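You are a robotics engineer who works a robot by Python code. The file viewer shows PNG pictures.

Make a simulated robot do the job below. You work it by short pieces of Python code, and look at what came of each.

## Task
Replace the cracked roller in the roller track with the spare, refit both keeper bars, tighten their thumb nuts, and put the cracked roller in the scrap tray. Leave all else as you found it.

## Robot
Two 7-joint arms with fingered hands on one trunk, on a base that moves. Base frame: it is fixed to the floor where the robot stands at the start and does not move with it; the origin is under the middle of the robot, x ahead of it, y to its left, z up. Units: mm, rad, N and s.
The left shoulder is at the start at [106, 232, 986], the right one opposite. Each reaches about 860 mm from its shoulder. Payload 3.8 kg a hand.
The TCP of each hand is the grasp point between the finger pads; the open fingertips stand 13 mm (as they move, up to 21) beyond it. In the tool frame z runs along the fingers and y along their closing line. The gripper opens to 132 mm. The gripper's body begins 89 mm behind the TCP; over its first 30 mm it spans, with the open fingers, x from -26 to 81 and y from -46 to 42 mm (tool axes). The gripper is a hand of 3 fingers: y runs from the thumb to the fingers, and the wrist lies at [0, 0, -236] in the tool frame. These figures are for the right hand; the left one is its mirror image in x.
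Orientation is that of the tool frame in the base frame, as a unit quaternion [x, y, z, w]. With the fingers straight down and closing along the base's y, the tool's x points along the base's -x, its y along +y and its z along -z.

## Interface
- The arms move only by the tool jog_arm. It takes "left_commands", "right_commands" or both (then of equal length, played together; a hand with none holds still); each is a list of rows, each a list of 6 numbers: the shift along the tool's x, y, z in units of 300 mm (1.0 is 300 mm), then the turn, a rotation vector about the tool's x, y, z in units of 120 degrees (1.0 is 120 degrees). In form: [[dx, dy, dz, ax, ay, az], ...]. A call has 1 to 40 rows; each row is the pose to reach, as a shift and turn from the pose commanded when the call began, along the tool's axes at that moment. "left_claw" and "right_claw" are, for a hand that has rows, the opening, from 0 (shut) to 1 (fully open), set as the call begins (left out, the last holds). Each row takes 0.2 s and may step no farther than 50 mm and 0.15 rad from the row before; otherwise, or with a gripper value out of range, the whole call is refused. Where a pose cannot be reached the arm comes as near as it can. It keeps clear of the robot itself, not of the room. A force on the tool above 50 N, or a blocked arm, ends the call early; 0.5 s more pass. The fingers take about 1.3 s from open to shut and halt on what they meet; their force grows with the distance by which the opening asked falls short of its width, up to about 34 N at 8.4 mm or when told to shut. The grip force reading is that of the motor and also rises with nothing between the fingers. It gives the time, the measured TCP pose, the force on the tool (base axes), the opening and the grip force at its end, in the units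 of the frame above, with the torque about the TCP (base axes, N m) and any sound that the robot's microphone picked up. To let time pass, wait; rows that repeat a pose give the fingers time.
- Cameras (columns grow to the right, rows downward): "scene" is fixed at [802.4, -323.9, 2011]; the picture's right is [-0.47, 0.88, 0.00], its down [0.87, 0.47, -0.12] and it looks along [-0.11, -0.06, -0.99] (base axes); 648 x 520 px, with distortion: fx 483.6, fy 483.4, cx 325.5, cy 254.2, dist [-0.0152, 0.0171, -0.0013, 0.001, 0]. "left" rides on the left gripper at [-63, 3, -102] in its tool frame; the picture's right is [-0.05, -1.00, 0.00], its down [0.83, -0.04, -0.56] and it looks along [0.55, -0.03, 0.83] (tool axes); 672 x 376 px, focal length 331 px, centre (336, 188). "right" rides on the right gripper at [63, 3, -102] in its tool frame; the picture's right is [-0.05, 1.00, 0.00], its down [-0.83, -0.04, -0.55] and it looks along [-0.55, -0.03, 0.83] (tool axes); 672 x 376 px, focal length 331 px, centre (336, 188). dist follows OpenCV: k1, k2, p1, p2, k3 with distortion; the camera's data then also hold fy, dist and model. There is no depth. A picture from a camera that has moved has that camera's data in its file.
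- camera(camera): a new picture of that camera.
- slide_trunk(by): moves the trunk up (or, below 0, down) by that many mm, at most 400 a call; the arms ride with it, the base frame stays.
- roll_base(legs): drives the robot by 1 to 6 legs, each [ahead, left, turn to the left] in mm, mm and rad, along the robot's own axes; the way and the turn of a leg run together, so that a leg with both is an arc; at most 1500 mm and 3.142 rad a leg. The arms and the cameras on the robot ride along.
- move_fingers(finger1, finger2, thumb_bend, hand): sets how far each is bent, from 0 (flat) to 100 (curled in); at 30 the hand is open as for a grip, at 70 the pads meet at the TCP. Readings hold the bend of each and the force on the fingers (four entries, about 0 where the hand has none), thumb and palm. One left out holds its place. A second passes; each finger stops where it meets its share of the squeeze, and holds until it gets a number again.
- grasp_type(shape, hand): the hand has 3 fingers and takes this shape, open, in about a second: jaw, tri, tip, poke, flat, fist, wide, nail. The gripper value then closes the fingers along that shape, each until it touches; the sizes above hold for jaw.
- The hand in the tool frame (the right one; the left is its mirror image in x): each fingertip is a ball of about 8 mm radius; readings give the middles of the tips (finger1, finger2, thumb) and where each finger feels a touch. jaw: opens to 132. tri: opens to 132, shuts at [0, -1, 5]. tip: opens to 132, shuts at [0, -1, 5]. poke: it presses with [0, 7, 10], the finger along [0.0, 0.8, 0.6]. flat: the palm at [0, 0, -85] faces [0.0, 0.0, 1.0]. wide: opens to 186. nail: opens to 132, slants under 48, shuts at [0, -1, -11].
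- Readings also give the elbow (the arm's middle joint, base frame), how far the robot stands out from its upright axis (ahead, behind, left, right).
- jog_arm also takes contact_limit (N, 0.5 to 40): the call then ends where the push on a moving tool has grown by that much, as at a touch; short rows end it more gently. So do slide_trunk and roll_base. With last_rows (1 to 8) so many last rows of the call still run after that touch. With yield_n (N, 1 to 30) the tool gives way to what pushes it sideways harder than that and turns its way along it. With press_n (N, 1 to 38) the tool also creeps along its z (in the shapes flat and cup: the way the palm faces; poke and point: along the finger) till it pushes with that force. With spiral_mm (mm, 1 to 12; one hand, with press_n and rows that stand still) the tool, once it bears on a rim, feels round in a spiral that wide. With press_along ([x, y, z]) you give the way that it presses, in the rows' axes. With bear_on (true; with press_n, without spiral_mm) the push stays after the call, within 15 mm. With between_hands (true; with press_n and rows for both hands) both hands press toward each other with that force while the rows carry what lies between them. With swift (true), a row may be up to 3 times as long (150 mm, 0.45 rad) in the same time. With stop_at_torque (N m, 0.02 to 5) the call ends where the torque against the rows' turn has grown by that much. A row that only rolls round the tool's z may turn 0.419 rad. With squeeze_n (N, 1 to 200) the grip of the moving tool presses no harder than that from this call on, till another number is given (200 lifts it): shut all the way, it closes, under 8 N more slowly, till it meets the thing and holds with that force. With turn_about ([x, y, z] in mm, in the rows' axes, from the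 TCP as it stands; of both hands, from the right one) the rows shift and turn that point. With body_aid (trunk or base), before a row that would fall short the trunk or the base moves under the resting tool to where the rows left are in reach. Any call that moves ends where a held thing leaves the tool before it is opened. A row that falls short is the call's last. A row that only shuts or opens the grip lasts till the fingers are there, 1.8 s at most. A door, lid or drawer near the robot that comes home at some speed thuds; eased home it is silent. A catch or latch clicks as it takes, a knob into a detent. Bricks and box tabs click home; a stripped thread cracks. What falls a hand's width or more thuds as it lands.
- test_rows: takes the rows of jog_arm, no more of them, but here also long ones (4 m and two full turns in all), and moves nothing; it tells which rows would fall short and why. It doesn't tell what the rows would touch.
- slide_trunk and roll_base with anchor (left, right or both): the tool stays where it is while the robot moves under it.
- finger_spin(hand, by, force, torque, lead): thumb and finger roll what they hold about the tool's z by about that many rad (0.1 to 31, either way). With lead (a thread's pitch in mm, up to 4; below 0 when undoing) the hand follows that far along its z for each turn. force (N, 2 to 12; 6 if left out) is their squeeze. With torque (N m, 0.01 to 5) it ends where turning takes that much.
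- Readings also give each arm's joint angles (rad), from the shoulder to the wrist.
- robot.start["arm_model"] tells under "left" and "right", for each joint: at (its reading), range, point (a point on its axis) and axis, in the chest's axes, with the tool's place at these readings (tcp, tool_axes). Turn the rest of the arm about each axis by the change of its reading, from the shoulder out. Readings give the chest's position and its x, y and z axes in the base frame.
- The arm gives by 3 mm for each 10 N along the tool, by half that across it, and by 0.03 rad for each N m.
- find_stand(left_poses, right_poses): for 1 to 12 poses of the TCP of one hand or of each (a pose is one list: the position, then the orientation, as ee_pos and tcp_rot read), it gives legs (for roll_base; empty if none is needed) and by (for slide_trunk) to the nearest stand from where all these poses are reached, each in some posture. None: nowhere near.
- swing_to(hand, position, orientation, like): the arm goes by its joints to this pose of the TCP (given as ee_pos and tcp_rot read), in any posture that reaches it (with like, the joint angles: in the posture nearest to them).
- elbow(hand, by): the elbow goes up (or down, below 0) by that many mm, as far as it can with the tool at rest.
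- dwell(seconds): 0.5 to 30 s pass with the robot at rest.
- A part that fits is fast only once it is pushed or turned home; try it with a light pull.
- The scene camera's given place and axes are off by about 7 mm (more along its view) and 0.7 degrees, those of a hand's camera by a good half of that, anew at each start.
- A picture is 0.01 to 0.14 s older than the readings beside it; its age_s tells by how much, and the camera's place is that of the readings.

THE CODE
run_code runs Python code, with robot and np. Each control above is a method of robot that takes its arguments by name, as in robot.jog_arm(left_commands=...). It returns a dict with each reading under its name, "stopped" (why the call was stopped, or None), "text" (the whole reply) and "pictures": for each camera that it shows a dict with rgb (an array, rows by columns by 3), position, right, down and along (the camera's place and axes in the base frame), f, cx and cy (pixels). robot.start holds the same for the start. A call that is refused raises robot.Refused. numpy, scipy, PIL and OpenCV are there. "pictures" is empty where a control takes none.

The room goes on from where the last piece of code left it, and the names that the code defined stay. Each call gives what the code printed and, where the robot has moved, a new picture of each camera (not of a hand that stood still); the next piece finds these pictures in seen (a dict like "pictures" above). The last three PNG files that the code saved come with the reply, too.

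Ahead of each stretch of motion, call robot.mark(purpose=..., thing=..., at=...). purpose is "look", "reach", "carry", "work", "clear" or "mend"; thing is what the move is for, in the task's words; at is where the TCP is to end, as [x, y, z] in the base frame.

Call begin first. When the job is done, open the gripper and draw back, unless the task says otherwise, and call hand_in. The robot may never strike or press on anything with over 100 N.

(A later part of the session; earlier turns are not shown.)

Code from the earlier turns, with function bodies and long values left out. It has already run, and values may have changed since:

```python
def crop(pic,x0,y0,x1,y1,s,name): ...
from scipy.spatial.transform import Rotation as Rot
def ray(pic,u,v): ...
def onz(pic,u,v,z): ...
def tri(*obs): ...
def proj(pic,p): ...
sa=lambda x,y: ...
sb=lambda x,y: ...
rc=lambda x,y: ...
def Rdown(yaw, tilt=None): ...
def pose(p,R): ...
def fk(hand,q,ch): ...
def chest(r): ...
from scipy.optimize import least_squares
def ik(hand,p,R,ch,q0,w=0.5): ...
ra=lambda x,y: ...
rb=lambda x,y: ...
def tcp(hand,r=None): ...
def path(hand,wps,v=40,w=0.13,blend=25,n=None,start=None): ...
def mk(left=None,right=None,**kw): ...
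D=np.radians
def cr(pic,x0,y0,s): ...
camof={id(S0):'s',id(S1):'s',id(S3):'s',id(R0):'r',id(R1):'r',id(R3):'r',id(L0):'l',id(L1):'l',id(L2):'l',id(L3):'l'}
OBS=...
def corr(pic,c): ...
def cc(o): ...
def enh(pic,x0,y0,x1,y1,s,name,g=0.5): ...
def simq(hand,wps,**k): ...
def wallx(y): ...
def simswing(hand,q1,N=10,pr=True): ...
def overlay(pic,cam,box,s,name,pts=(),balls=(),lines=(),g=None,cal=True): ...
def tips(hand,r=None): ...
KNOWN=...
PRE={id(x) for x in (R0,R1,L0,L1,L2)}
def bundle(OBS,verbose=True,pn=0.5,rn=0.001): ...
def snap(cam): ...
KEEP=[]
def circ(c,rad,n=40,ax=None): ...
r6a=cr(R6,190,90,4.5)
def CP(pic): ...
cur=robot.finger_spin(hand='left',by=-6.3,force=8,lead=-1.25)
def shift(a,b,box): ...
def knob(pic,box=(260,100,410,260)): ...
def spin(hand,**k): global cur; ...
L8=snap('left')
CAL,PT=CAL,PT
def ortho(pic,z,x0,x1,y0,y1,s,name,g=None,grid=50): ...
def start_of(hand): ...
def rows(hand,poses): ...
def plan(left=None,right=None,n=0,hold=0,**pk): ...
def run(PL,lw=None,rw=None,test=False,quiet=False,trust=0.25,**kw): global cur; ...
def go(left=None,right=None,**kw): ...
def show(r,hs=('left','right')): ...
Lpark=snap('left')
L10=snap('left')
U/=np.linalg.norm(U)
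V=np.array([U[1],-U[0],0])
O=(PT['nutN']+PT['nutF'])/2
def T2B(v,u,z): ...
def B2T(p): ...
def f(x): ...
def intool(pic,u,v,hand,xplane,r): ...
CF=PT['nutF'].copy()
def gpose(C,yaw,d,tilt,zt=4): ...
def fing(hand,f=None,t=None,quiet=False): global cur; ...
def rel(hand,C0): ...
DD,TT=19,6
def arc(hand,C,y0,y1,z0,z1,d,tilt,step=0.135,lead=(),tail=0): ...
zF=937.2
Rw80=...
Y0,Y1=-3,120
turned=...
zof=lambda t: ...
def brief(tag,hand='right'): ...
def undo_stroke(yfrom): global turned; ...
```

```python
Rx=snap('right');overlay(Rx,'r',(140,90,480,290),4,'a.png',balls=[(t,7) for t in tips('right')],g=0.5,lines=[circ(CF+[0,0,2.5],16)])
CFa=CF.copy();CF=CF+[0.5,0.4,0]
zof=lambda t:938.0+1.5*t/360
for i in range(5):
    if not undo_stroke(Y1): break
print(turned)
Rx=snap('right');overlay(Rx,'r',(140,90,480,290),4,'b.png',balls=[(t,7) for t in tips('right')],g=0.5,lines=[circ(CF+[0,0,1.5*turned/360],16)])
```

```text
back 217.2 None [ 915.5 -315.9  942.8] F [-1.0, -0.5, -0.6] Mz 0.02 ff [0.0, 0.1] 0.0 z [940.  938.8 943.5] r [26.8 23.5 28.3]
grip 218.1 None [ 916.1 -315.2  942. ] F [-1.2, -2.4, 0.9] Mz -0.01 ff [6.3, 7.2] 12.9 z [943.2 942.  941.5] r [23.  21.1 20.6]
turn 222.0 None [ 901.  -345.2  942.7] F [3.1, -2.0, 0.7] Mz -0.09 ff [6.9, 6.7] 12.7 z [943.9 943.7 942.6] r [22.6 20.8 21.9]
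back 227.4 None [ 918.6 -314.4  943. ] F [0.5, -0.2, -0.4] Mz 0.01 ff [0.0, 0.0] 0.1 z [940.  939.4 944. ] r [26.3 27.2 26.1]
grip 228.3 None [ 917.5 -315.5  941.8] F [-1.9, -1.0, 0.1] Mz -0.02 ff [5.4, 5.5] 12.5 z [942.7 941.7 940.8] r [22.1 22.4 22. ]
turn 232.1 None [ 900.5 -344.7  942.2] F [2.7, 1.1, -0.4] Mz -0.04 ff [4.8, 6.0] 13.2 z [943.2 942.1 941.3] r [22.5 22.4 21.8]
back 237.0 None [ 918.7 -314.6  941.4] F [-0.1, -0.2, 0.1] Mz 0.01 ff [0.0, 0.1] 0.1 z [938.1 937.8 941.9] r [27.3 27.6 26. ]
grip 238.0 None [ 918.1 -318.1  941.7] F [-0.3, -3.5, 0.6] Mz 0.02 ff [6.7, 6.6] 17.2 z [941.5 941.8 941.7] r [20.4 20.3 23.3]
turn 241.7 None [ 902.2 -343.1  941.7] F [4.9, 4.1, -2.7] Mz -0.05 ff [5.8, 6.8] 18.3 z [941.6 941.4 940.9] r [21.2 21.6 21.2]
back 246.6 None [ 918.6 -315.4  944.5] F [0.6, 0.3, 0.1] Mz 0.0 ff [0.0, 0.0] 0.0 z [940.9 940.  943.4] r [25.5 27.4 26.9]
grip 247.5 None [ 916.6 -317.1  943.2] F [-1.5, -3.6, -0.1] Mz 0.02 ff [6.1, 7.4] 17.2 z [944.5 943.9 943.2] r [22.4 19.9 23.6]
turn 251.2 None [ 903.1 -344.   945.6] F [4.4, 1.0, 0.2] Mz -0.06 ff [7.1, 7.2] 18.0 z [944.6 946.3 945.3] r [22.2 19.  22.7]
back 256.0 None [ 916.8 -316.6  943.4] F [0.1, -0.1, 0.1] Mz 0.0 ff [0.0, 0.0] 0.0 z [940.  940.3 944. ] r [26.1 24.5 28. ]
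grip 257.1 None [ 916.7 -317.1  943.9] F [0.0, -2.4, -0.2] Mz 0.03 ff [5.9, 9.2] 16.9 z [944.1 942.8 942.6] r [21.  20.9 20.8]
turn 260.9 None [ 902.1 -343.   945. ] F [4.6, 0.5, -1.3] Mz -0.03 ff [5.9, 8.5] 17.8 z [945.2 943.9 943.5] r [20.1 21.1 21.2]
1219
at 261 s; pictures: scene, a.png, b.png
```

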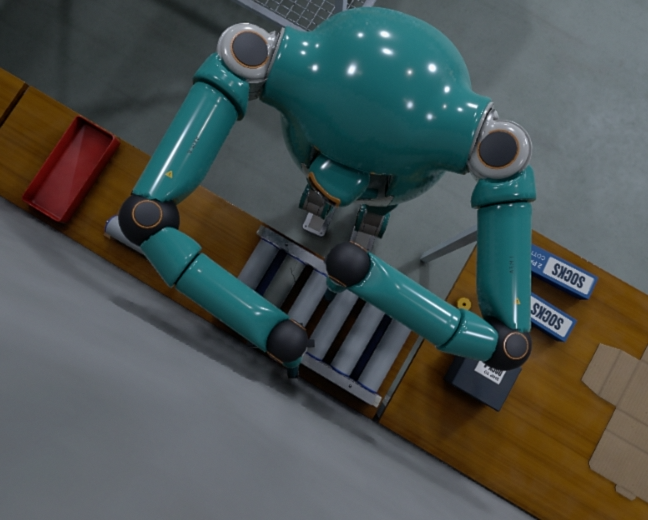

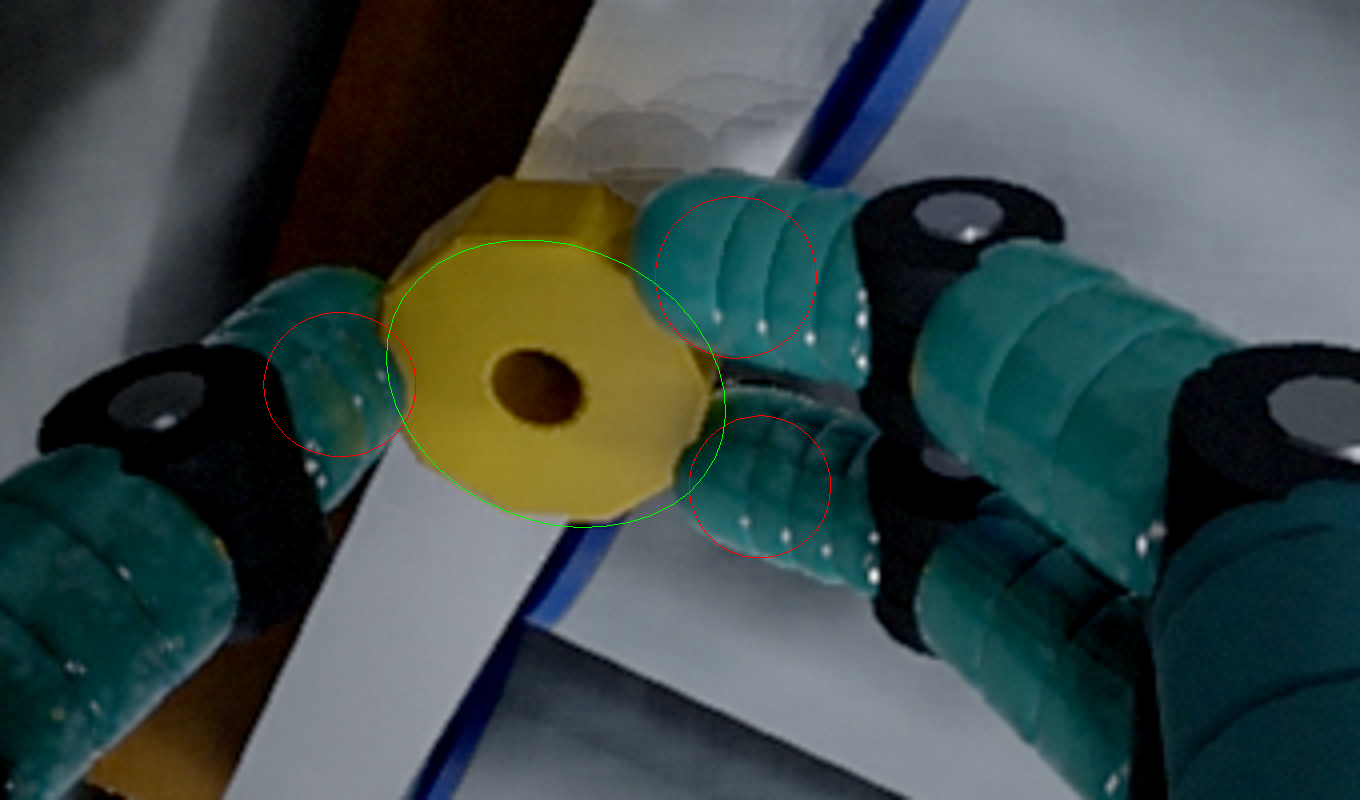

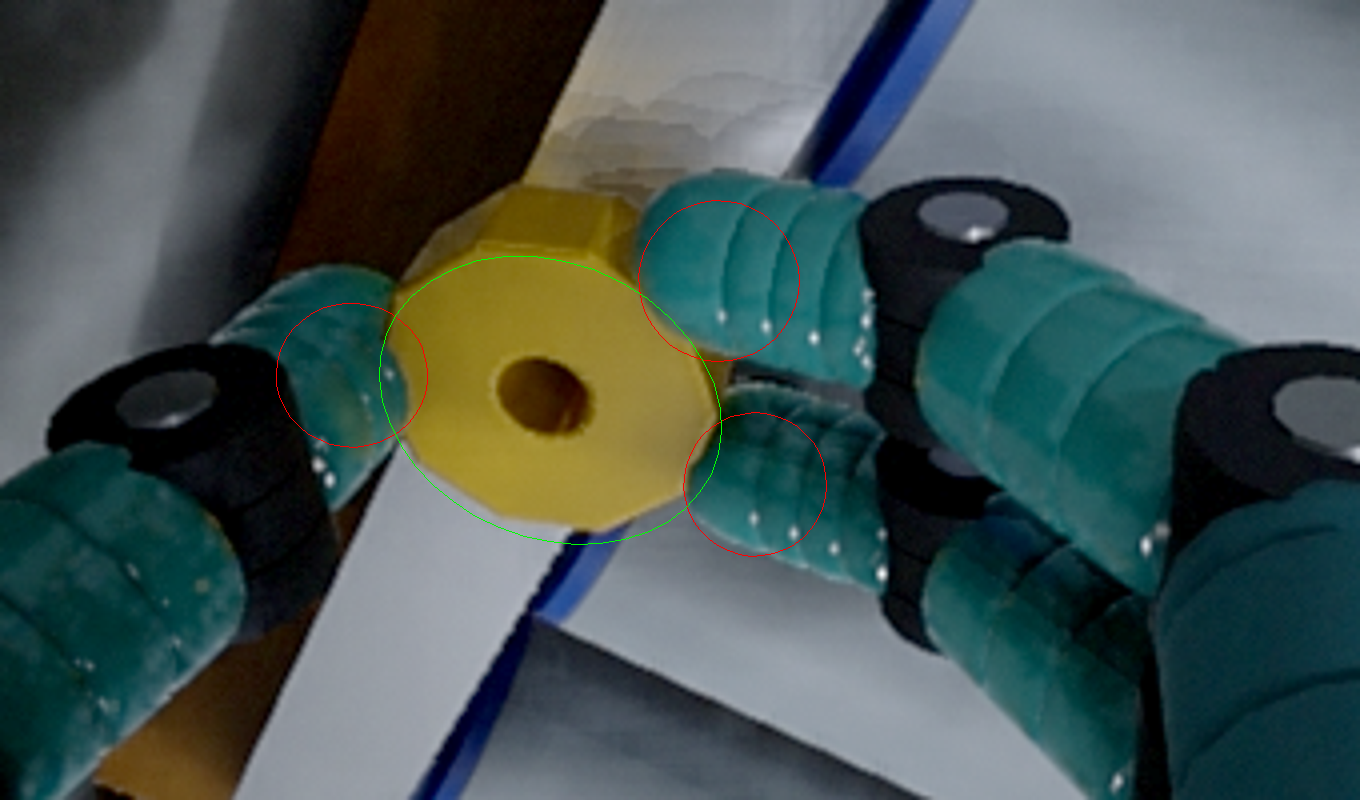

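```python
zof=lambda t:937.6+1.25*t/360
for i in range(2):
    if not undo_stroke(Y1): break
print(turned)
pF_off,RF_off=start_of('right')
robot.mark(purpose='carry',thing='far thumb nut',at=[880,-610,878])
go(right=[(pF_off+[0,0,18],RF_off)],v=3,contact_limit=4);print(rel('right',CF))
Rx=snap('right');overlay(Rx,'r',(140,90,480,290),4,'b.png',balls=[(t,7) for t in tips('right')],g=0.5,lines=[circ(CF+[0,0,1.25*turned/360],16)])
```

```text
back 265.8 None [ 916.1 -314.6  944.6] F [-0.5, 0.2, -0.3] Mz -0.01 ff [0.1, 0.0] 0.1 z [941.  942.3 945.9] r [28.1 25.1 25. ]
grip 266.8 None [ 917.8 -316.6  943.4] F [-0.2, -1.3, -0.1] Mz 0.01 ff [8.5, 8.1] 17.6 z [944.  943.2 943.7] r [22.5 21.3 20.9]
turn 270.6 None [ 901.5 -344.   943.1] F [4.3, -0.4, 0.3] Mz -0.06 ff [7.2, 7.6] 17.1 z [943.7 943.  943.5] r [22.9 21.1 20.8]
back 275.5 None [ 917.  -315.1  945.2] F [-0.2, -0.7, -0.5] Mz -0.01 ff [0.1, 0.0] 0.0 z [942.  941.7 946.1] r [26.3 26.8 25.7]
grip 276.6 None [ 916.9 -316.4  944. ] F [-1.4, -0.9, 0.3] Mz -0.03 ff [5.7, 6.9] 13.2 z [944.9 945.3 943.6] r [20.6 20.4 23.2]
turn 280.3 None [ 901.2 -345.1  945.1] F [0.2, 0.6, 0.8] Mz -0.03 ff [6.5, 7.7] 13.5 z [946.  946.4 944.7] r [21.6 20.7 22.5]
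1465
t 282.3 stopped: None
right [ 900.4 -343.6  962.3] yaw 119.9 z [  94   54 -994] F [0.8, 0.5, 0.1] M [0.0, 0.01, -0.03] w 26.5 g 13.7 ff [6.6, 8.0, 0.0, 0.0, 13.3, 0.0] q [1.834, 0.59, -1.484, 1.527, -1.484, 1.339, 0.935]
[[ -8.57 -18.72 963.18]
 [-21.52   0.77 963.61]
 [ 19.11  11.94 961.87]]
at 282 s; pictures: scene, right, b.png
```

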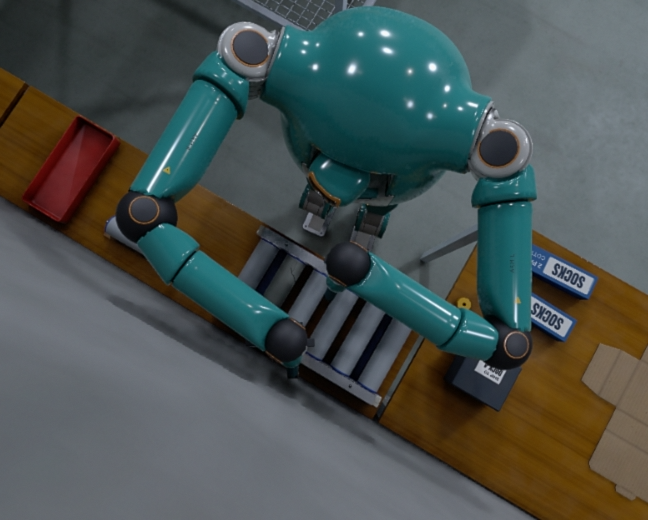

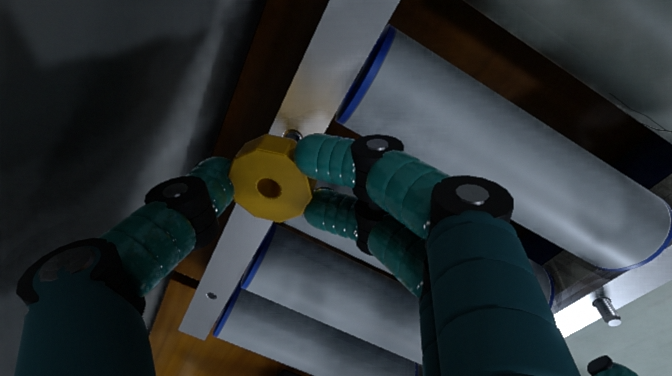

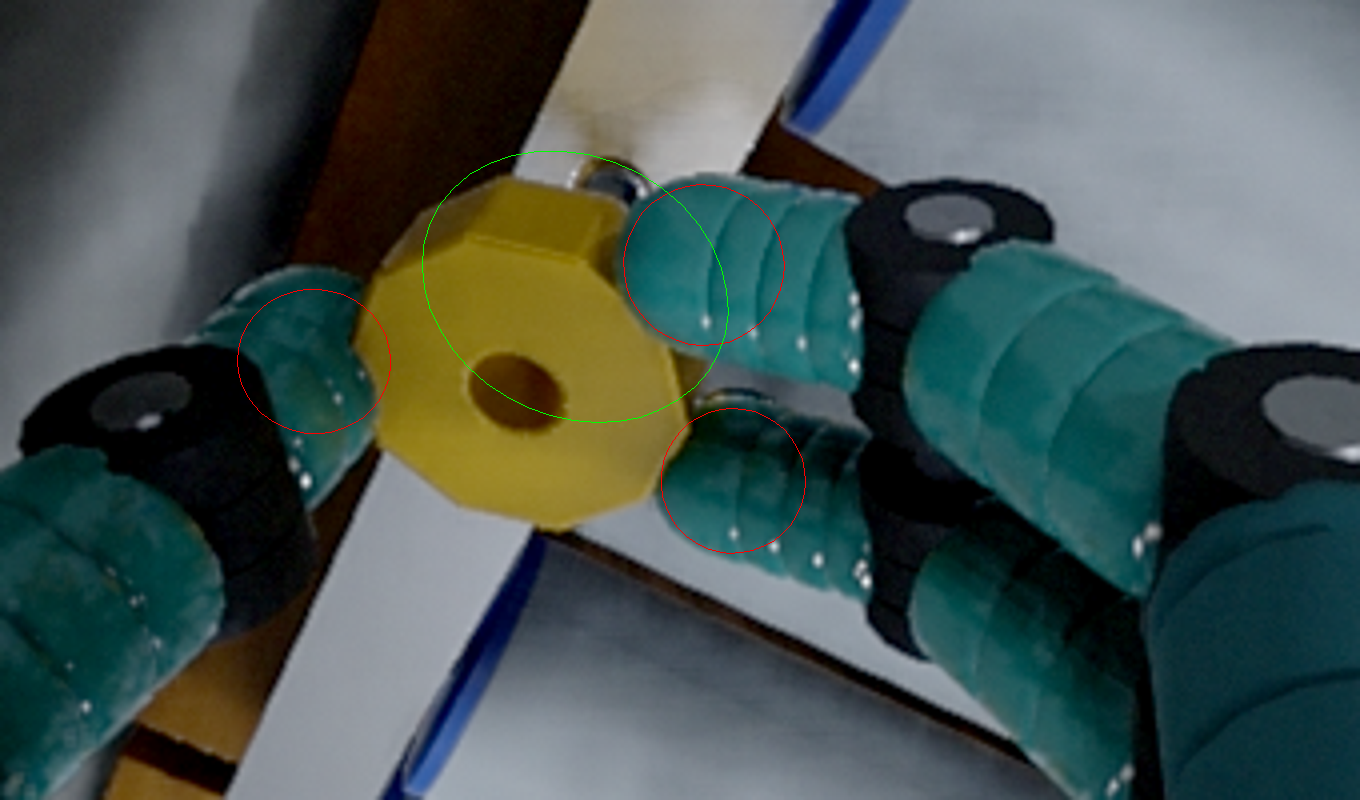

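```python
Rfnut_held=seen['right'];camof[id(Rfnut_held)]='r';KEEP.append(Rfnut_held);r_fnut_held=cur
p,R=start_of('right');offF=p-np.array([CF[0],CF[1],p[2]])
tg=np.array([885,-612,0])+offF
W=[(p+[-4,-8,14],R),(np.array([tg[0],tg[1]+25,975]),R),(np.array([tg[0],tg[1],930]),R),(np.array([tg[0],tg[1],886]),R)]
go(right=W,test=True)
go(right=W,blend=25)
go(right=[(np.array([tg[0],tg[1],865]),R)],v=4,contact_limit=3)
```

```text
11 rows every row is in reach
t 285.0 stopped: None
right [ 868.8 -621.4  887.1] yaw 119.9 z [  94   54 -994] F [-0.1, 0.5, -0.1] M [-0.03, -0.03, 0.01] w 26.3 g 13.2 ff [6.5, 7.5, 0.1, 0.0, 12.8, 0.0] q [1.562, 1.36, -1.602, 2.094, -1.667, 1.112, 0.714]
t 286.8 stopped: stopped in row 7 (right hand): the force on the tool changed by as much as was asked; the commanded pose now lies on the row's line, as far along as the tool got
right [ 869.7 -621.4  873.3] yaw 119.9 z [  95   56 -994] F [0.1, -0.1, 0.1] M [-0.02, -0.05, 0.02] w 26.2 g 14.3 ff [6.8, 8.3, 0.0, 0.0, 13.7, 0.0] q [1.534, 1.34, -1.609, 2.08, -1.698, 1.091, 0.724]
at 287 s; pictures: scene, right
```

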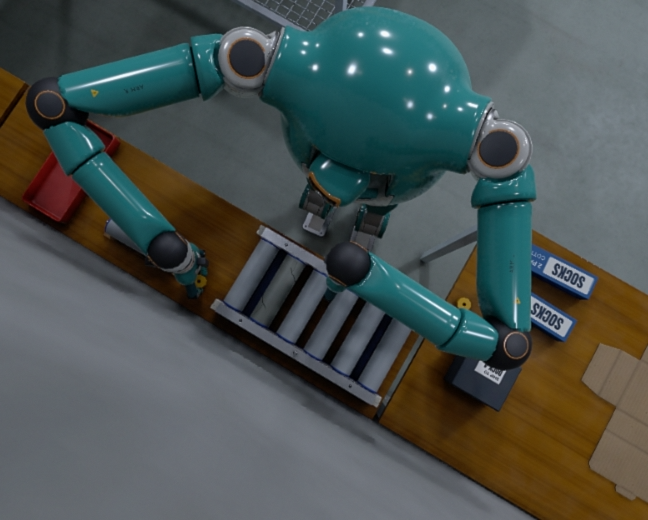

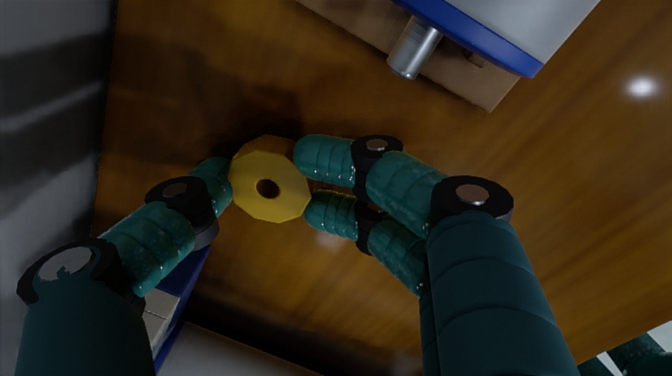

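```python
pF_park,RF_park=tcp('right')
robot.mark(purpose='clear',thing='far thumb nut',at=(pF_park+[0,0,60]).tolist())
fing('right',f=71.8,t=46)
go(right=[(pF_park+[0,0,65],RF_park)],v=25)
Rpark=snap('right');r_park=cur
def onv(o,v):
    c,d=ray(*cc(o));cT=B2T(c);dT=np.array([d@V,d@U,d[2]]);return cT+dT*(v-cT[0])/dT[0]
zb=926.2
print('far bar inner top',B2T(onz(*cc(r6a(600,229)),zb)),'outer',B2T(onz(*cc(r6a(360,412)),zb)))
vi=B2T(onz(*cc(r6a(600,229)),zb))[0];print('bottom',onv(r6a(605,182),vi))
l10=cr(L10,270,40,7)
print('near bar',B2T(onz(*cc(l10(295,560)),zb)),B2T(onz(*cc(l10(598,560)),zb)),'hole',B2T(onz(*cc(l10(440,577)),zb)))
l8=cr(L8,190,90,4.5)
vo=B2T(onz(*cc(l8(760,92)),zb))[0];print(vo,onv(l8(750,60),vo))
for n in PT: print(n,B2T(PT[n]))
enh(L8,300,0,560,140,5,'a.png',g=0.7)
```

```text
t 288.1 stopped: None
right [ 868.5 -622.3  873.1] yaw 119.9 z [  94   54 -994] F [-0.1, -0.14, 1.0] M [0.03, 0.01, -0.02] w 37.7 g 0.1 ff [0.0, 0.0, 0.0, 0.0, 0.1, 0.1] q [1.532, 1.344, -1.609, 2.08, -1.696, 1.091, 0.721]
  bend [73.0, 73.0, 46.0] tips [[12.8, 1.1, 2.6], [-12.4, 1.6, 2.5], [0.2, -49.2, 4.3]]
t 289.5 stopped: None
right [ 869.6 -619.9  937.8] yaw 119.9 z [  94   54 -994] F [-0.2, -0.4, -0.4] M [-0.03, -0.04, -0.03] w 41.4 g 0.0 ff [0.0, 0.0, 0.0, 0.1, 0.0, 0.0] q [1.63, 1.41, -1.529, 2.112, -1.553, 1.21, 0.674]
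far bar inner top [ 85.84  -4.35 926.2 ] outer [108.85 -23.71 926.2 ]
bottom [ 85.84  -4.3  916.19]
near bar [-109.8     1.01  926.2 ] [-86.96   2.11 926.2 ] hole [-98.81   0.18 926.2 ]
-108.21868787378325 [-108.22   17.13  917.18]
nutN [-97.92   0.19 943.38]
nutF [ 97.92  -0.19 943.68]
pinNR [ -97.67 -140.26  925.68]
pinNL [-97.31 140.55 924.61]
pinFR [  97.81 -140.17  926.9 ]
pinFL [ 97.45 139.68 926.22]
axleL [  60.45 -337.92  895.2 ]
axleR [  63.89 -533.06  899.08]
cradleNL [  24.98 -336.8   864.9 ]
cradleNR [  29.73 -537.17  865.29]
trayFL [ 123.1  -626.94  896.94]
trayFR [ 121.49 -732.21  901.39]
at 290 s; pictures: scene, right, a.png
```

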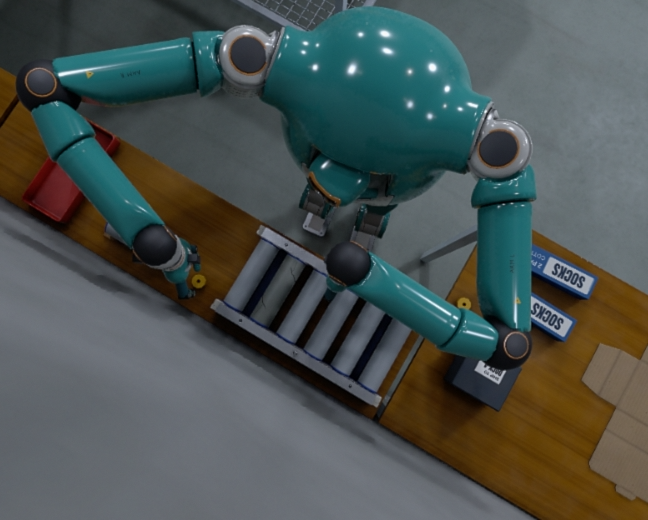

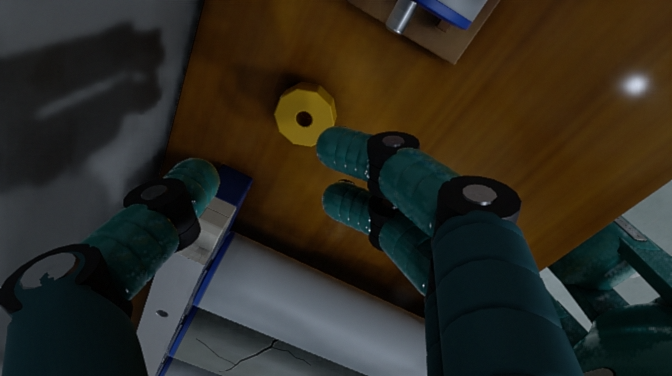

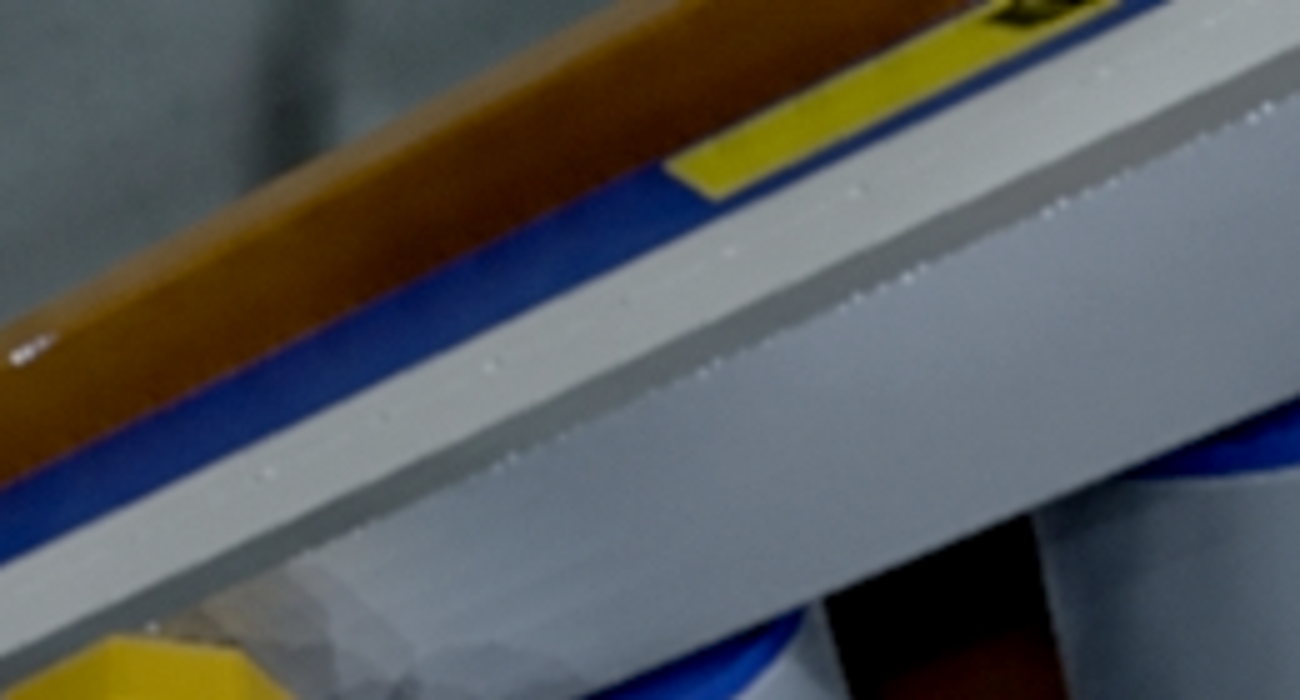

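```python
YT=np.degrees(np.arctan2(-U[0],U[1]));print('track yaw',YT)
def spheres(hand,p,R,op=30):
    m=1 if hand=='right' else -1
    S=[(12,op,5,8),(-12,op,5,8),(0,-op,4,8),(12,50,-48,11),(-12,50,-48,11),(0,-55,-47,11),(0,18,-100,28),(0,-18,-100,28),(0,0,-140,36),(0,0,-190,34),(0,0,-236,37),(m*66,3,-104,18),(m*40,3,-115,14)]
    return np.array([np.r_[p+R.apply(s[:3]),s[3]] for s in S])
def check(PL):
    N=len(list(PL.values())[0]);mw={h:1e9 for h in ('left','right')};mh=1e9
    for i in range(N):
        Sp={h:spheres(h,*(PL[h][i] if h in PL else tcp(h))) for h in ('left','right')}
        for h,S in Sp.items(): mw[h]=min(mw[h],(98+46-((S[:,:3]-O)@V+S[:,3])).min())
        a,b=Sp['left'],Sp['right'];mh=min(mh,(np.linalg.norm(a[:,None,:3]-b[None,:,:3],axis=2)-a[:,None,3]-b[None,:,3]).min())
    print('wall',{h:round(x,1) for h,x in mw.items()},'hands',round(mh,1))
LD,LT=-12,-6.5
pl,Rl=gpose(T2B(97.6,0,968),YT-90,LD,LT)
WL=[(T2B(20,5,1000),Rdown(D(-45))),(pl,Rl)]
WR=[([840,-612,985],Rdown(D(115))),(T2B(-100,-235,990),Rdown(D(100))),(T2B(-98.2,0,975),Rdown(D(YT+90)))]
PL=plan(left=WL,right=WR,blend=50);check(PL);run(PL,test=True)
```

```text
track yaw -1.8840885108964285
wall {'left': np.float64(3.5), 'right': np.float64(32.9)} hands 32.7
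27 rows every row is in reach
at 290 s; pictures: scene
```

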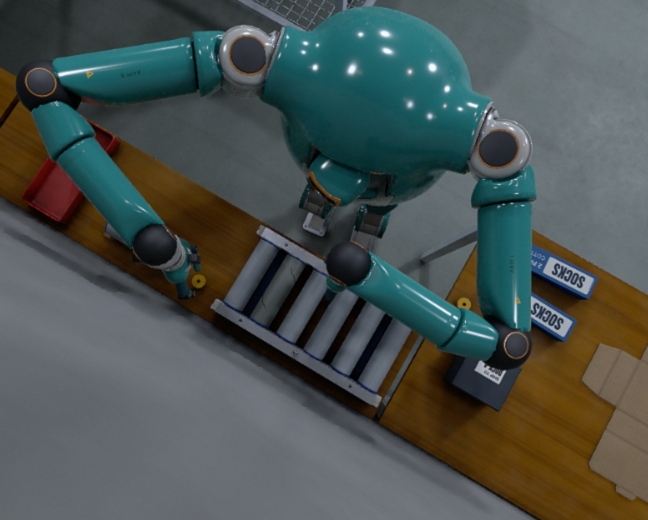

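```python
pl,Rl=gpose(T2B(92,0,968),YT-90,LD,LT)
WL=[(T2B(20,5,1000),Rdown(D(-45))),(pl,Rl)]
PL=plan(left=WL,right=WR,blend=50);check(PL)
robot.mark(purpose='reach',thing='keeper bars',at=T2B(-98.2,0,975).tolist())
run(PL,rw=40)
L11=snap('left');R11=snap('right');r11=cur
def barlines(v0,z=926.2,u0=-200,u1=200): return [[T2B(v0-11.5,u0,z),T2B(v0+11.5,u0,z),T2B(v0+11.5,u1,z),T2B(v0-11.5,u1,z),T2B(v0-11.5,u0,z)]]
overlay(L11,'l',(200,40,480,376),3,'a.png',balls=[(t,7.5) for t in tips('left')],g=0.6,lines=barlines(97.7)+[circ(T2B(97.7,u,926.2),r_) for u,r_ in ((0,4.6),(140,3.5))]+[circ(T2B(97.7,0,938),3.5)])
overlay(R11,'r',(200,40,480,376),3,'b.png',balls=[(t,7.5) for t in tips('right')],g=0.6,lines=barlines(-97.9)+[circ(T2B(-97.9,u,926.2),r_) for u,r_ in ((0,4.6),(140,3.5))]+[circ(T2B(-97.9,0,938),3.5)])
```

```text
wall {'left': np.float64(9.1), 'right': np.float64(32.9)} hands 29.9
t 295.6 stopped: None
left [ 899.  -333.2  969.8] yaw -91.8 z [ 113    1 -994] F [-0.4, 0.5, 0.0] M [-0.01, -0.01, 0.01] w 45.3 g 0.0 ff [0.1, 0.1, 0.0, 0.1, 0.0, 0.0] q [1.607, 0.634, -1.168, 1.611, -1.702, 1.606, -2.026]
right [ 720.1 -329.3  975.2] yaw 88.4 z [   -1    -4 -1000] F [0.5, -1.0, -0.5] M [0.0, 0.0, 0.01] w 40.0 g 0.1 ff [0.0, 0.1, 0.0, 0.0, 0.0, 0.1] q [1.957, 0.508, -1.471, 1.941, -1.377, 1.339, 1.979]
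at 296 s; pictures: scene, right, left, a.png, b.png
```

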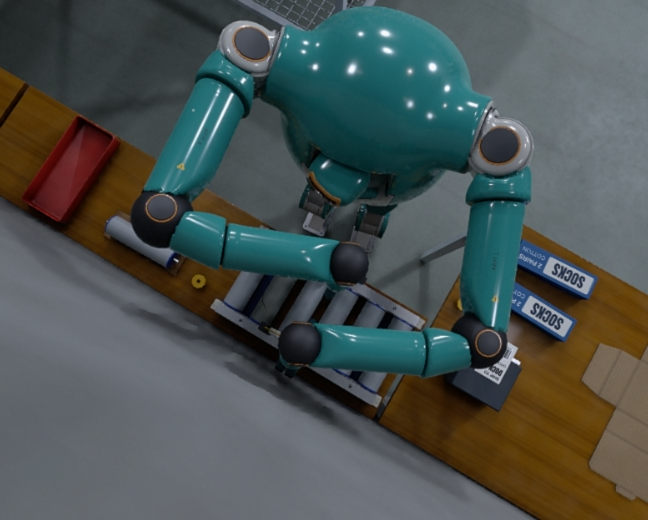

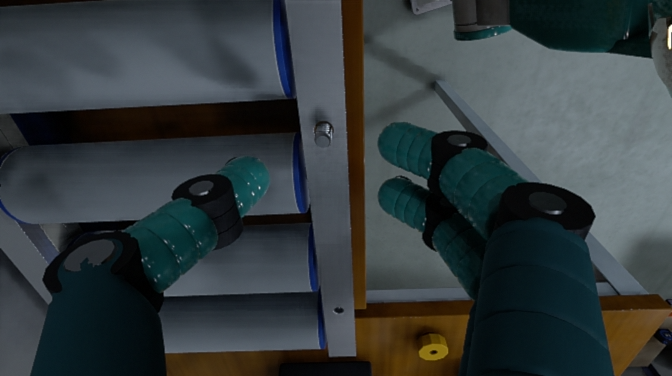

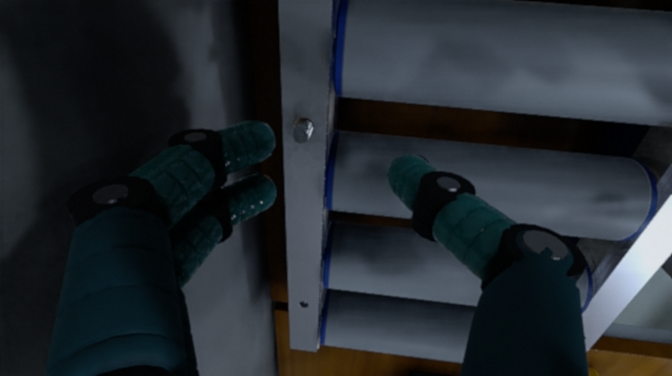

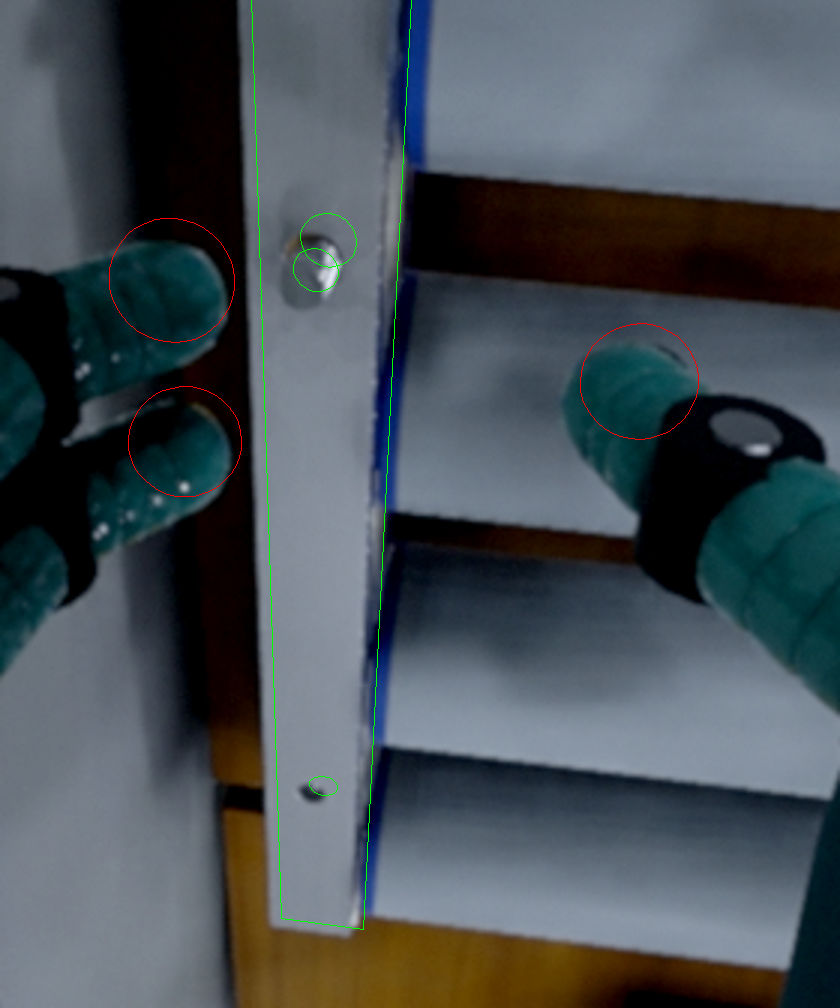

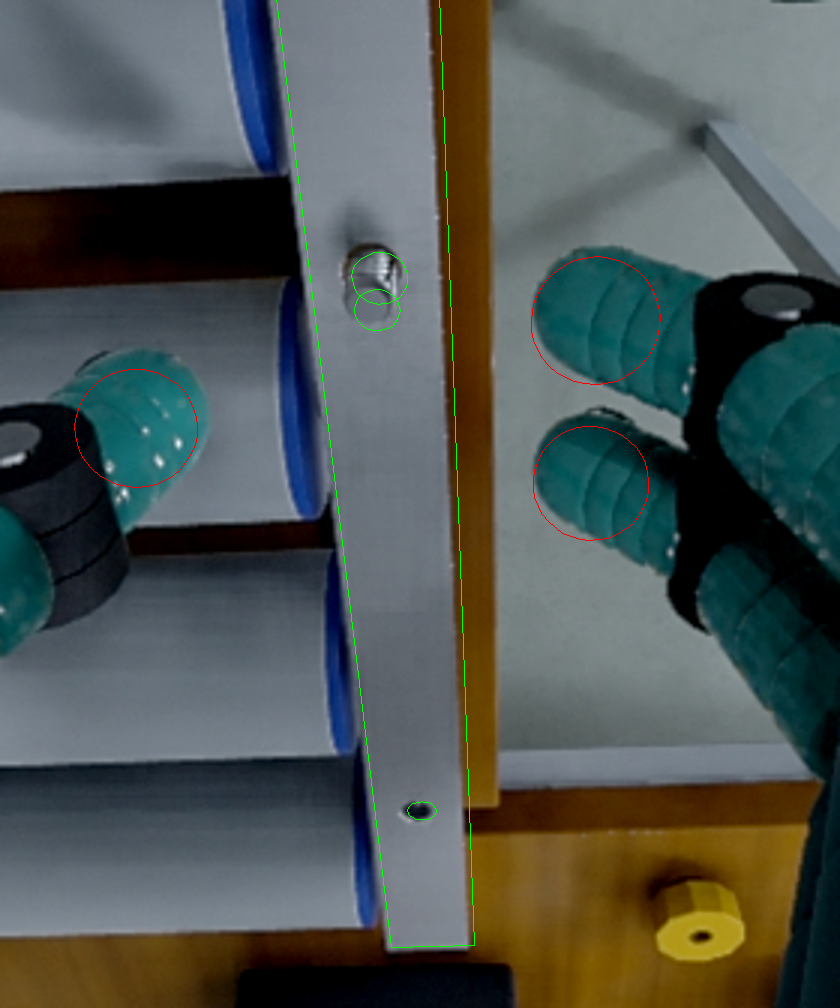

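```python
l11=cr(L11,200,40,3);r11c=cr(R11,200,40,3)
OBS['pinFL']+=[l11(313,791)];OBS['pinNL']+=[r11c(418,811)];OBS['pinNR']+=[(L10,323,294.7)]
OBS['studN']=[r11c(371,304),l10(443,642)];OBS['holeN']=[r11c(373,270),l10(440,577)]
OBS['studF']=[l11(302,288)];OBS['holeF']=[l11(313,258)]
OBS['parkN']=[r11c(701,936),(Lpark,330,124)]
OBS['parkF']=[(Rpark,304,119.5)]
def bundle(OBS,verbose=True,pn=0.7,rn=0.002,X0d={}):
    names=list(OBS);X0=np.array([X0d[n] if n in X0d else tri(*OBS[n])[0] for n in names])
    sig={'s':np.r_[8,8,10,[0.012]*3],'r':np.r_[4,4,4,[0.007]*3],'l':np.r_[4,4,4,[0.007]*3]}
    pics={id(o[0]):o[0] for n in names for o in OBS[n] if camof[id(o[0])]!='s'};ids=list(pics)
    n0=22+6*len(ids)
    def un(x): return {k:x[6*i:6*i+6]*sig[k] for i,k in enumerate('srl')},x[18:22]*[4,4,2,0.004],x[22:n0].reshape(-1,6)*([pn]*3+[rn]*3),x[n0:].reshape(-1,3)
    def f(x):
        C,dr,pp,X=un(x);res=[x[:n0]];cache={};Q=dict(zip(names,X))
        Rd=Rot.from_euler('z',dr[3]).as_matrix()
        for n,p in zip(names,X):
            for pic,u,v in OBS[n]:
                i=id(pic)
                if i not in cache: cache[i]=corr(pic,C[camof[i]]+(pp[ids.index(i)] if i in ids else 0))
                q=cache[i];pq=Rd@(p-[800,-400,0])+[800,-400,0]+dr[:3] if i in PRE else p
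                res.append((proj(q,pq)-[u,v])/0.45)
        for s_ in 'NF':
            res+=[(Q['stud'+s_]-Q['nut'+s_])[:2]/0.3,(Q['hole'+s_]-Q['nut'+s_])[:2]/0.4,(Q['hole'+s_]-(Q['pin%sL'%s_]+Q['pin%sR'%s_])/2)/0.3]
        res.append(np.array([Q['studN'][2]-Q['studF'][2],Q['nutN'][2]-Q['nutF'][2],Q['pinNL'][2]-Q['pinNR'][2],Q['pinFL'][2]-Q['pinFR'][2],Q['holeN'][2]-Q['holeF'][2],(Q['parkF'][2]-877.5)/5])/0.2)
        for p,(pic,u,v) in KNOWN:
            res.append((proj(corr(pic,C[camof[id(pic)]]),p)-[u,v])/3.0)
        return np.concatenate(res)
    s=least_squares(f,np.r_[np.zeros(n0),X0.ravel()],loss='soft_l1',f_scale=2,x_scale='jac')
    C,dr,pp,X=un(s.x);cov=np.linalg.inv(s.jac.T@s.jac);sd=np.sqrt(np.diag(cov))[n0:].reshape(-1,3)
    if verbose:
        for k in C: print(k,C[k][:3],np.degrees(C[k][3:]))
        print('drive',dr[:3],np.degrees(dr[3]),'cost',s.cost,'tips',s.fun[-2*len(KNOWN):]*3)
        print('pose',np.round(pp[:,:3],1).tolist())
        for n,p,e in zip(names,X,sd): print(n,p,B2T(p),'sd',np.round(e,1))
    return C,dict(zip(names,X))
CAL2,PT2=bundle(OBS,X0d={'studF':T2B(98,0,938),'holeF':T2B(98,0,926),'parkF':np.array([885,-612,877.])})
```

```text
s [2.18 2.21 6.21] [-0.38  0.07 -0.47]
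r [ 6.82 -1.81 -0.55] [-0.14 -0.57 -0.04]
l [-0.6  -0.48 -7.08] [-0.07  0.77 -0.01]
drive [ 1.56 -1.53 -0.59] -0.06585420428300513 cost 32.9345205034418 tips [-0.37 -4.73  0.59 -1.96 -3.32  1.54 -2.65 -1.68 -1.77  0.54 -3.24  3.19]
pose [[0.3, -0.1, -0.4], [-0.3, 0.1, 0.3], [0.9, 0.4, 0.1], [-0.4, -0.2, -0.2], [-0.4, 0.5, 0.5], [-0.6, -0.5, -0.4], [-0.1, 0.2, 0.1], [0.4, -0.4, -0.3], [1.1, 0.4, 0.2], [0.5, 0.0, 0.2], [-0.1, 0.6, 0.5], [0.5, -1.0, -0.5], [0.2, 0.2, 0.0], [0.0, 0.0, 0.0]]
nutN [ 721.23 -327.5   943.21] [-97.29   0.8  943.21] sd [0.4 0.5 1.1]
nutF [ 917.18 -333.54  943.22] [ 98.75   1.2  943.22] sd [0.6 0.5 1.2]
pinNR [ 717.14 -467.94  925.63] [ -96.76 -139.7   925.63] sd [0.6 0.7 1.2]
pinNL [ 725.41 -187.18  925.64] [-97.72 141.18 925.64] sd [0.6 0.8 1.2]
pinFR [ 913.09 -473.48  925.6 ] [  99.26 -138.8   925.6 ] sd [0.7 0.6 1.2]
pinFL [ 921.27 -193.65  925.55] [ 98.24 141.15 925.55] sd [0.6 0.9 1.2]
axleL [ 869.19 -670.06  894.37] [  61.85 -336.71  894.37] sd [1.1 0.8 1.6]
axleR [ 866.77 -865.29  897.74] [  65.85 -531.92  897.74] sd [1.7 1.6 4.8]
cradleNL [ 833.74 -667.79  864.11] [  26.35 -335.61  864.11] sd [1.1 0.9 1.6]
cradleNR [ 832.46 -868.25  864.07] [  31.65 -536.01  864.07] sd [1.5 1.3 2.5]
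trayFL [ 923.22 -961.15  894.94] [ 125.42 -625.87  894.94] sd [2.3 2.6 5.7]
trayFR [  918.51 -1066.74   898.69] [ 124.19 -731.56  898.69] sd [2.7 4.5 7.4]
studN [ 721.24 -327.52  937.73] [-97.28   0.78 937.73] sd [0.4 0.5 1.2]
holeN [ 721.24 -327.63  925.58] [-97.27   0.67 925.58] sd [0.4 0.5 1.2]
studF [ 917.   -333.48  937.72] [ 98.57   1.26 937.72] sd [0.6 0.6 1.2]
holeF [ 917.3  -333.42  925.62] [ 98.86   1.32 925.62] sd [0.6 0.6 1.2]
parkN [635.84 -43.99 878.61] [-191.96  281.34  878.61] sd [0.8 0.9 1.5]
parkF [ 885.5  -610.92  877.5 ] [  76.21 -277.07  877.5 ] sd [0.9 1.2 1. ]
at 296 s; pictures: none, as the robot has not moved
```

```python
CAL,PT=CAL2,PT2
U=(PT['pinNL']-PT['pinNR']+PT['pinFL']-PT['pinFR']);U[2]=0;U/=np.linalg.norm(U);V=np.array([U[1],-U[0],0])
O=(PT['nutN']+PT['nutF'])/2;O[2]=0;YT=np.degrees(np.arctan2(-U[0],U[1]));ZB=925.6;print(O,YT)
CF=PT['nutF'].copy();CN=PT['nutN'].copy()
robot.mark(purpose='reach',thing='far keeper bar',at=gpose(T2B(98,0,922.6),YT-90,LD,LT)[0].tolist())
fing('left',f=52.5,t=67.5)
go(left=[gpose(T2B(98,0,945),YT-90,LD,LT),gpose(T2B(98,0,922.6),YT-90,LD,LT)],v=8,blend=8,contact_limit=3,squeeze_n=30)
print(rel('left',CF))
Lx=snap('left')
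overlay(Lx,'l',(200,80,480,376),3.5,'a.png',balls=[(t,7.5) for t in tips('left')],g=0.5,lines=barlines(98,ZB)+[circ(T2B(98,u,ZB),r_) for u,r_ in ((0,4.6),(140,3.5))]+[circ(T2B(98,0,937.7),3.5)])
```

```text
[ 819.21 -330.52    0.  ] -1.6810979894403952
t 296.4 stopped: None
left [ 899.  -332.9  969.7] yaw -91.8 z [ 113    1 -994] F [-0.16, -0.05, 0.32] M [-0.01, 0.04, -0.01] w 38.3 g 0.3 ff [0.0, 0.0, 0.0, 0.0, 0.0, 0.1] q [1.606, 0.634, -1.168, 1.611, -1.702, 1.606, -2.026]
  bend [52.0, 53.0, 66.0] tips [[-12.4, 36.3, 5.1], [12.2, 36.9, 4.8], [-0.4, -13.7, 4.0]]
t 298.8 stopped: None
left [ 905.1 -333.9  925. ] yaw -91.5 z [ 113   -1 -994] F [-0.8, -0.8, 0.0] M [0.01, 0.01, -0.01] w 38.3 g 0.0 ff [0.0, 0.0, 0.0, 0.0, 0.0, 0.0] q [1.545, 0.609, -1.213, 1.58, -1.766, 1.536, -2.039]
[[ 24.63 -12.97 924.01]
 [ 25.09  11.63 924.42]
 [-25.22  -1.16 919.48]]
at 299 s; pictures: scene, left, a.png
```

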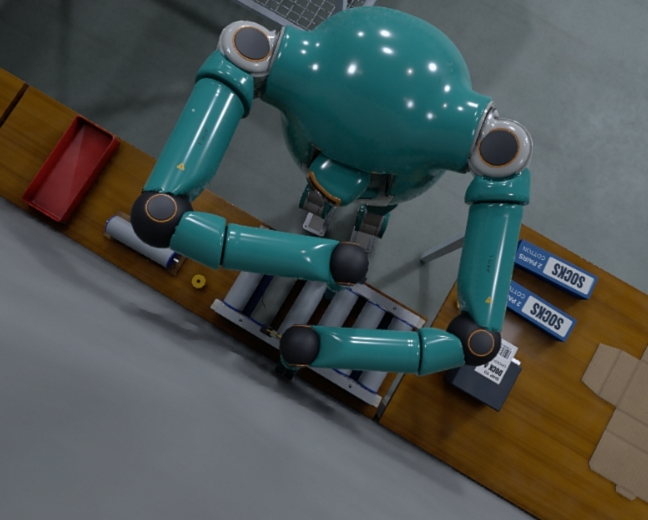

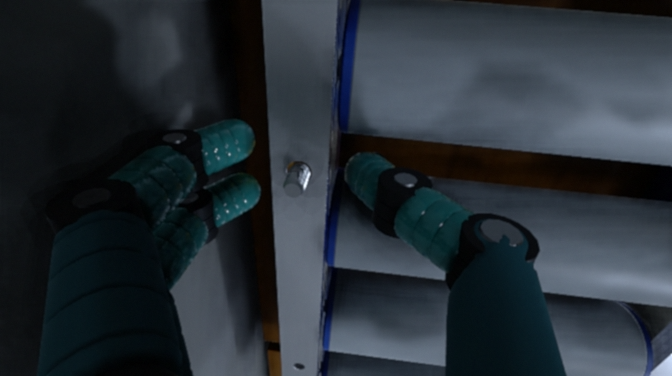

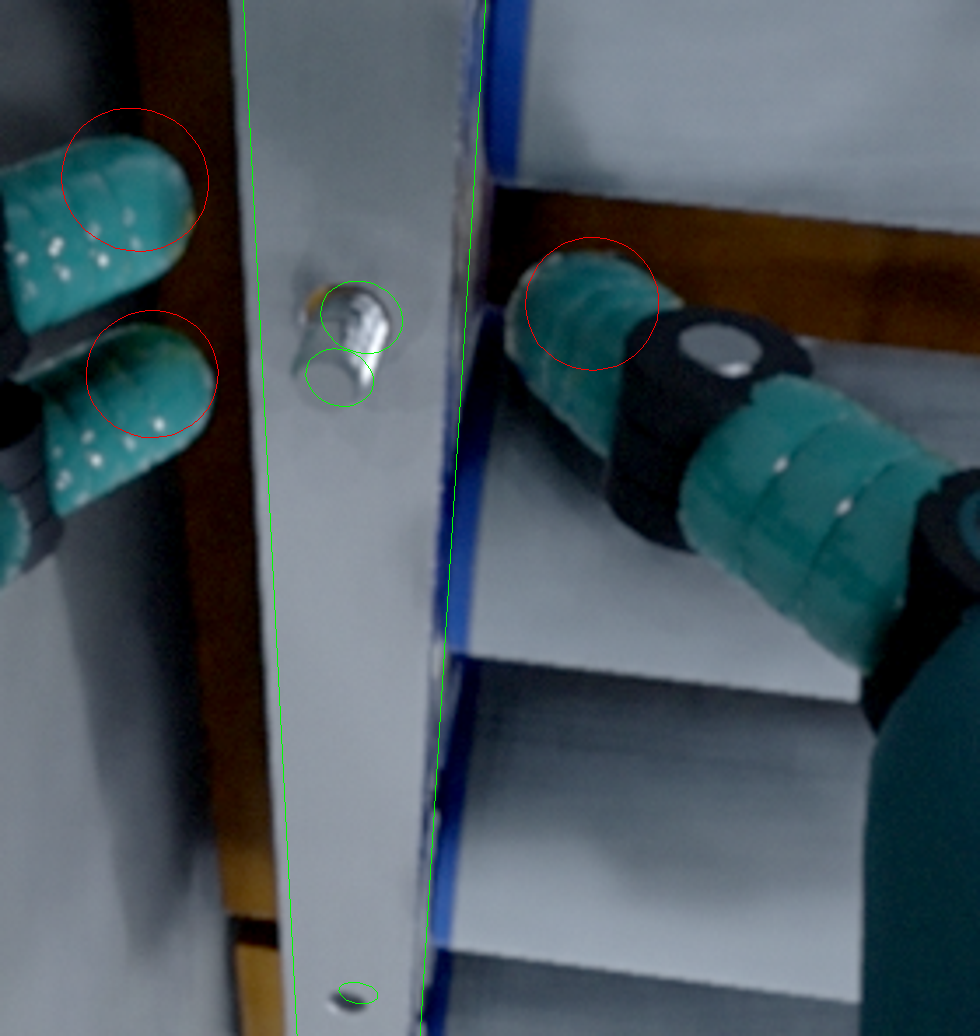

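```python
fing('left',f=60,t=77);print(rel('left',CF),cur.get('left_touch'))
Lg=snap('left');r_Lg=cur
overlay(Lg,'l',(200,80,480,376),3.5,'a.png',balls=[(t,7.5) for t in tips('left')],g=0.5,lines=barlines(98,ZB)+[circ(T2B(98,u,ZB),r_) for u,r_ in ((0,4.6),(140,3.5))]+[circ(T2B(98,0,937.7),3.5)])
```

```text
t 300.0 stopped: None
left [ 904.8 -332.4  925.4] yaw -91.5 z [ 119   -2 -993] F [-0.26, -0.3, 0.9] M [-0.03, -0.09, 0.02] w 20.2 g 18.5 ff [9.8, 10.0, 0.0, 0.0, 18.7, 0.1] q [1.546, 0.611, -1.213, 1.583, -1.768, 1.536, -2.037]
  bend [57.0, 57.0, 71.0] tips [[-11.4, 27.7, 7.0], [11.9, 28.0, 6.9], [0.7, -5.2, 2.2]]
[[ 15.96 -10.55 921.72]
 [ 16.18  12.75 921.89]
 [-17.31   1.47 922.6 ]] [[-12.2, 23.1, 6.6], [12.3, 22.6, 6.0], [-0.3, 1.3, 2.0]]
at 300 s; pictures: scene, left, a.png
```

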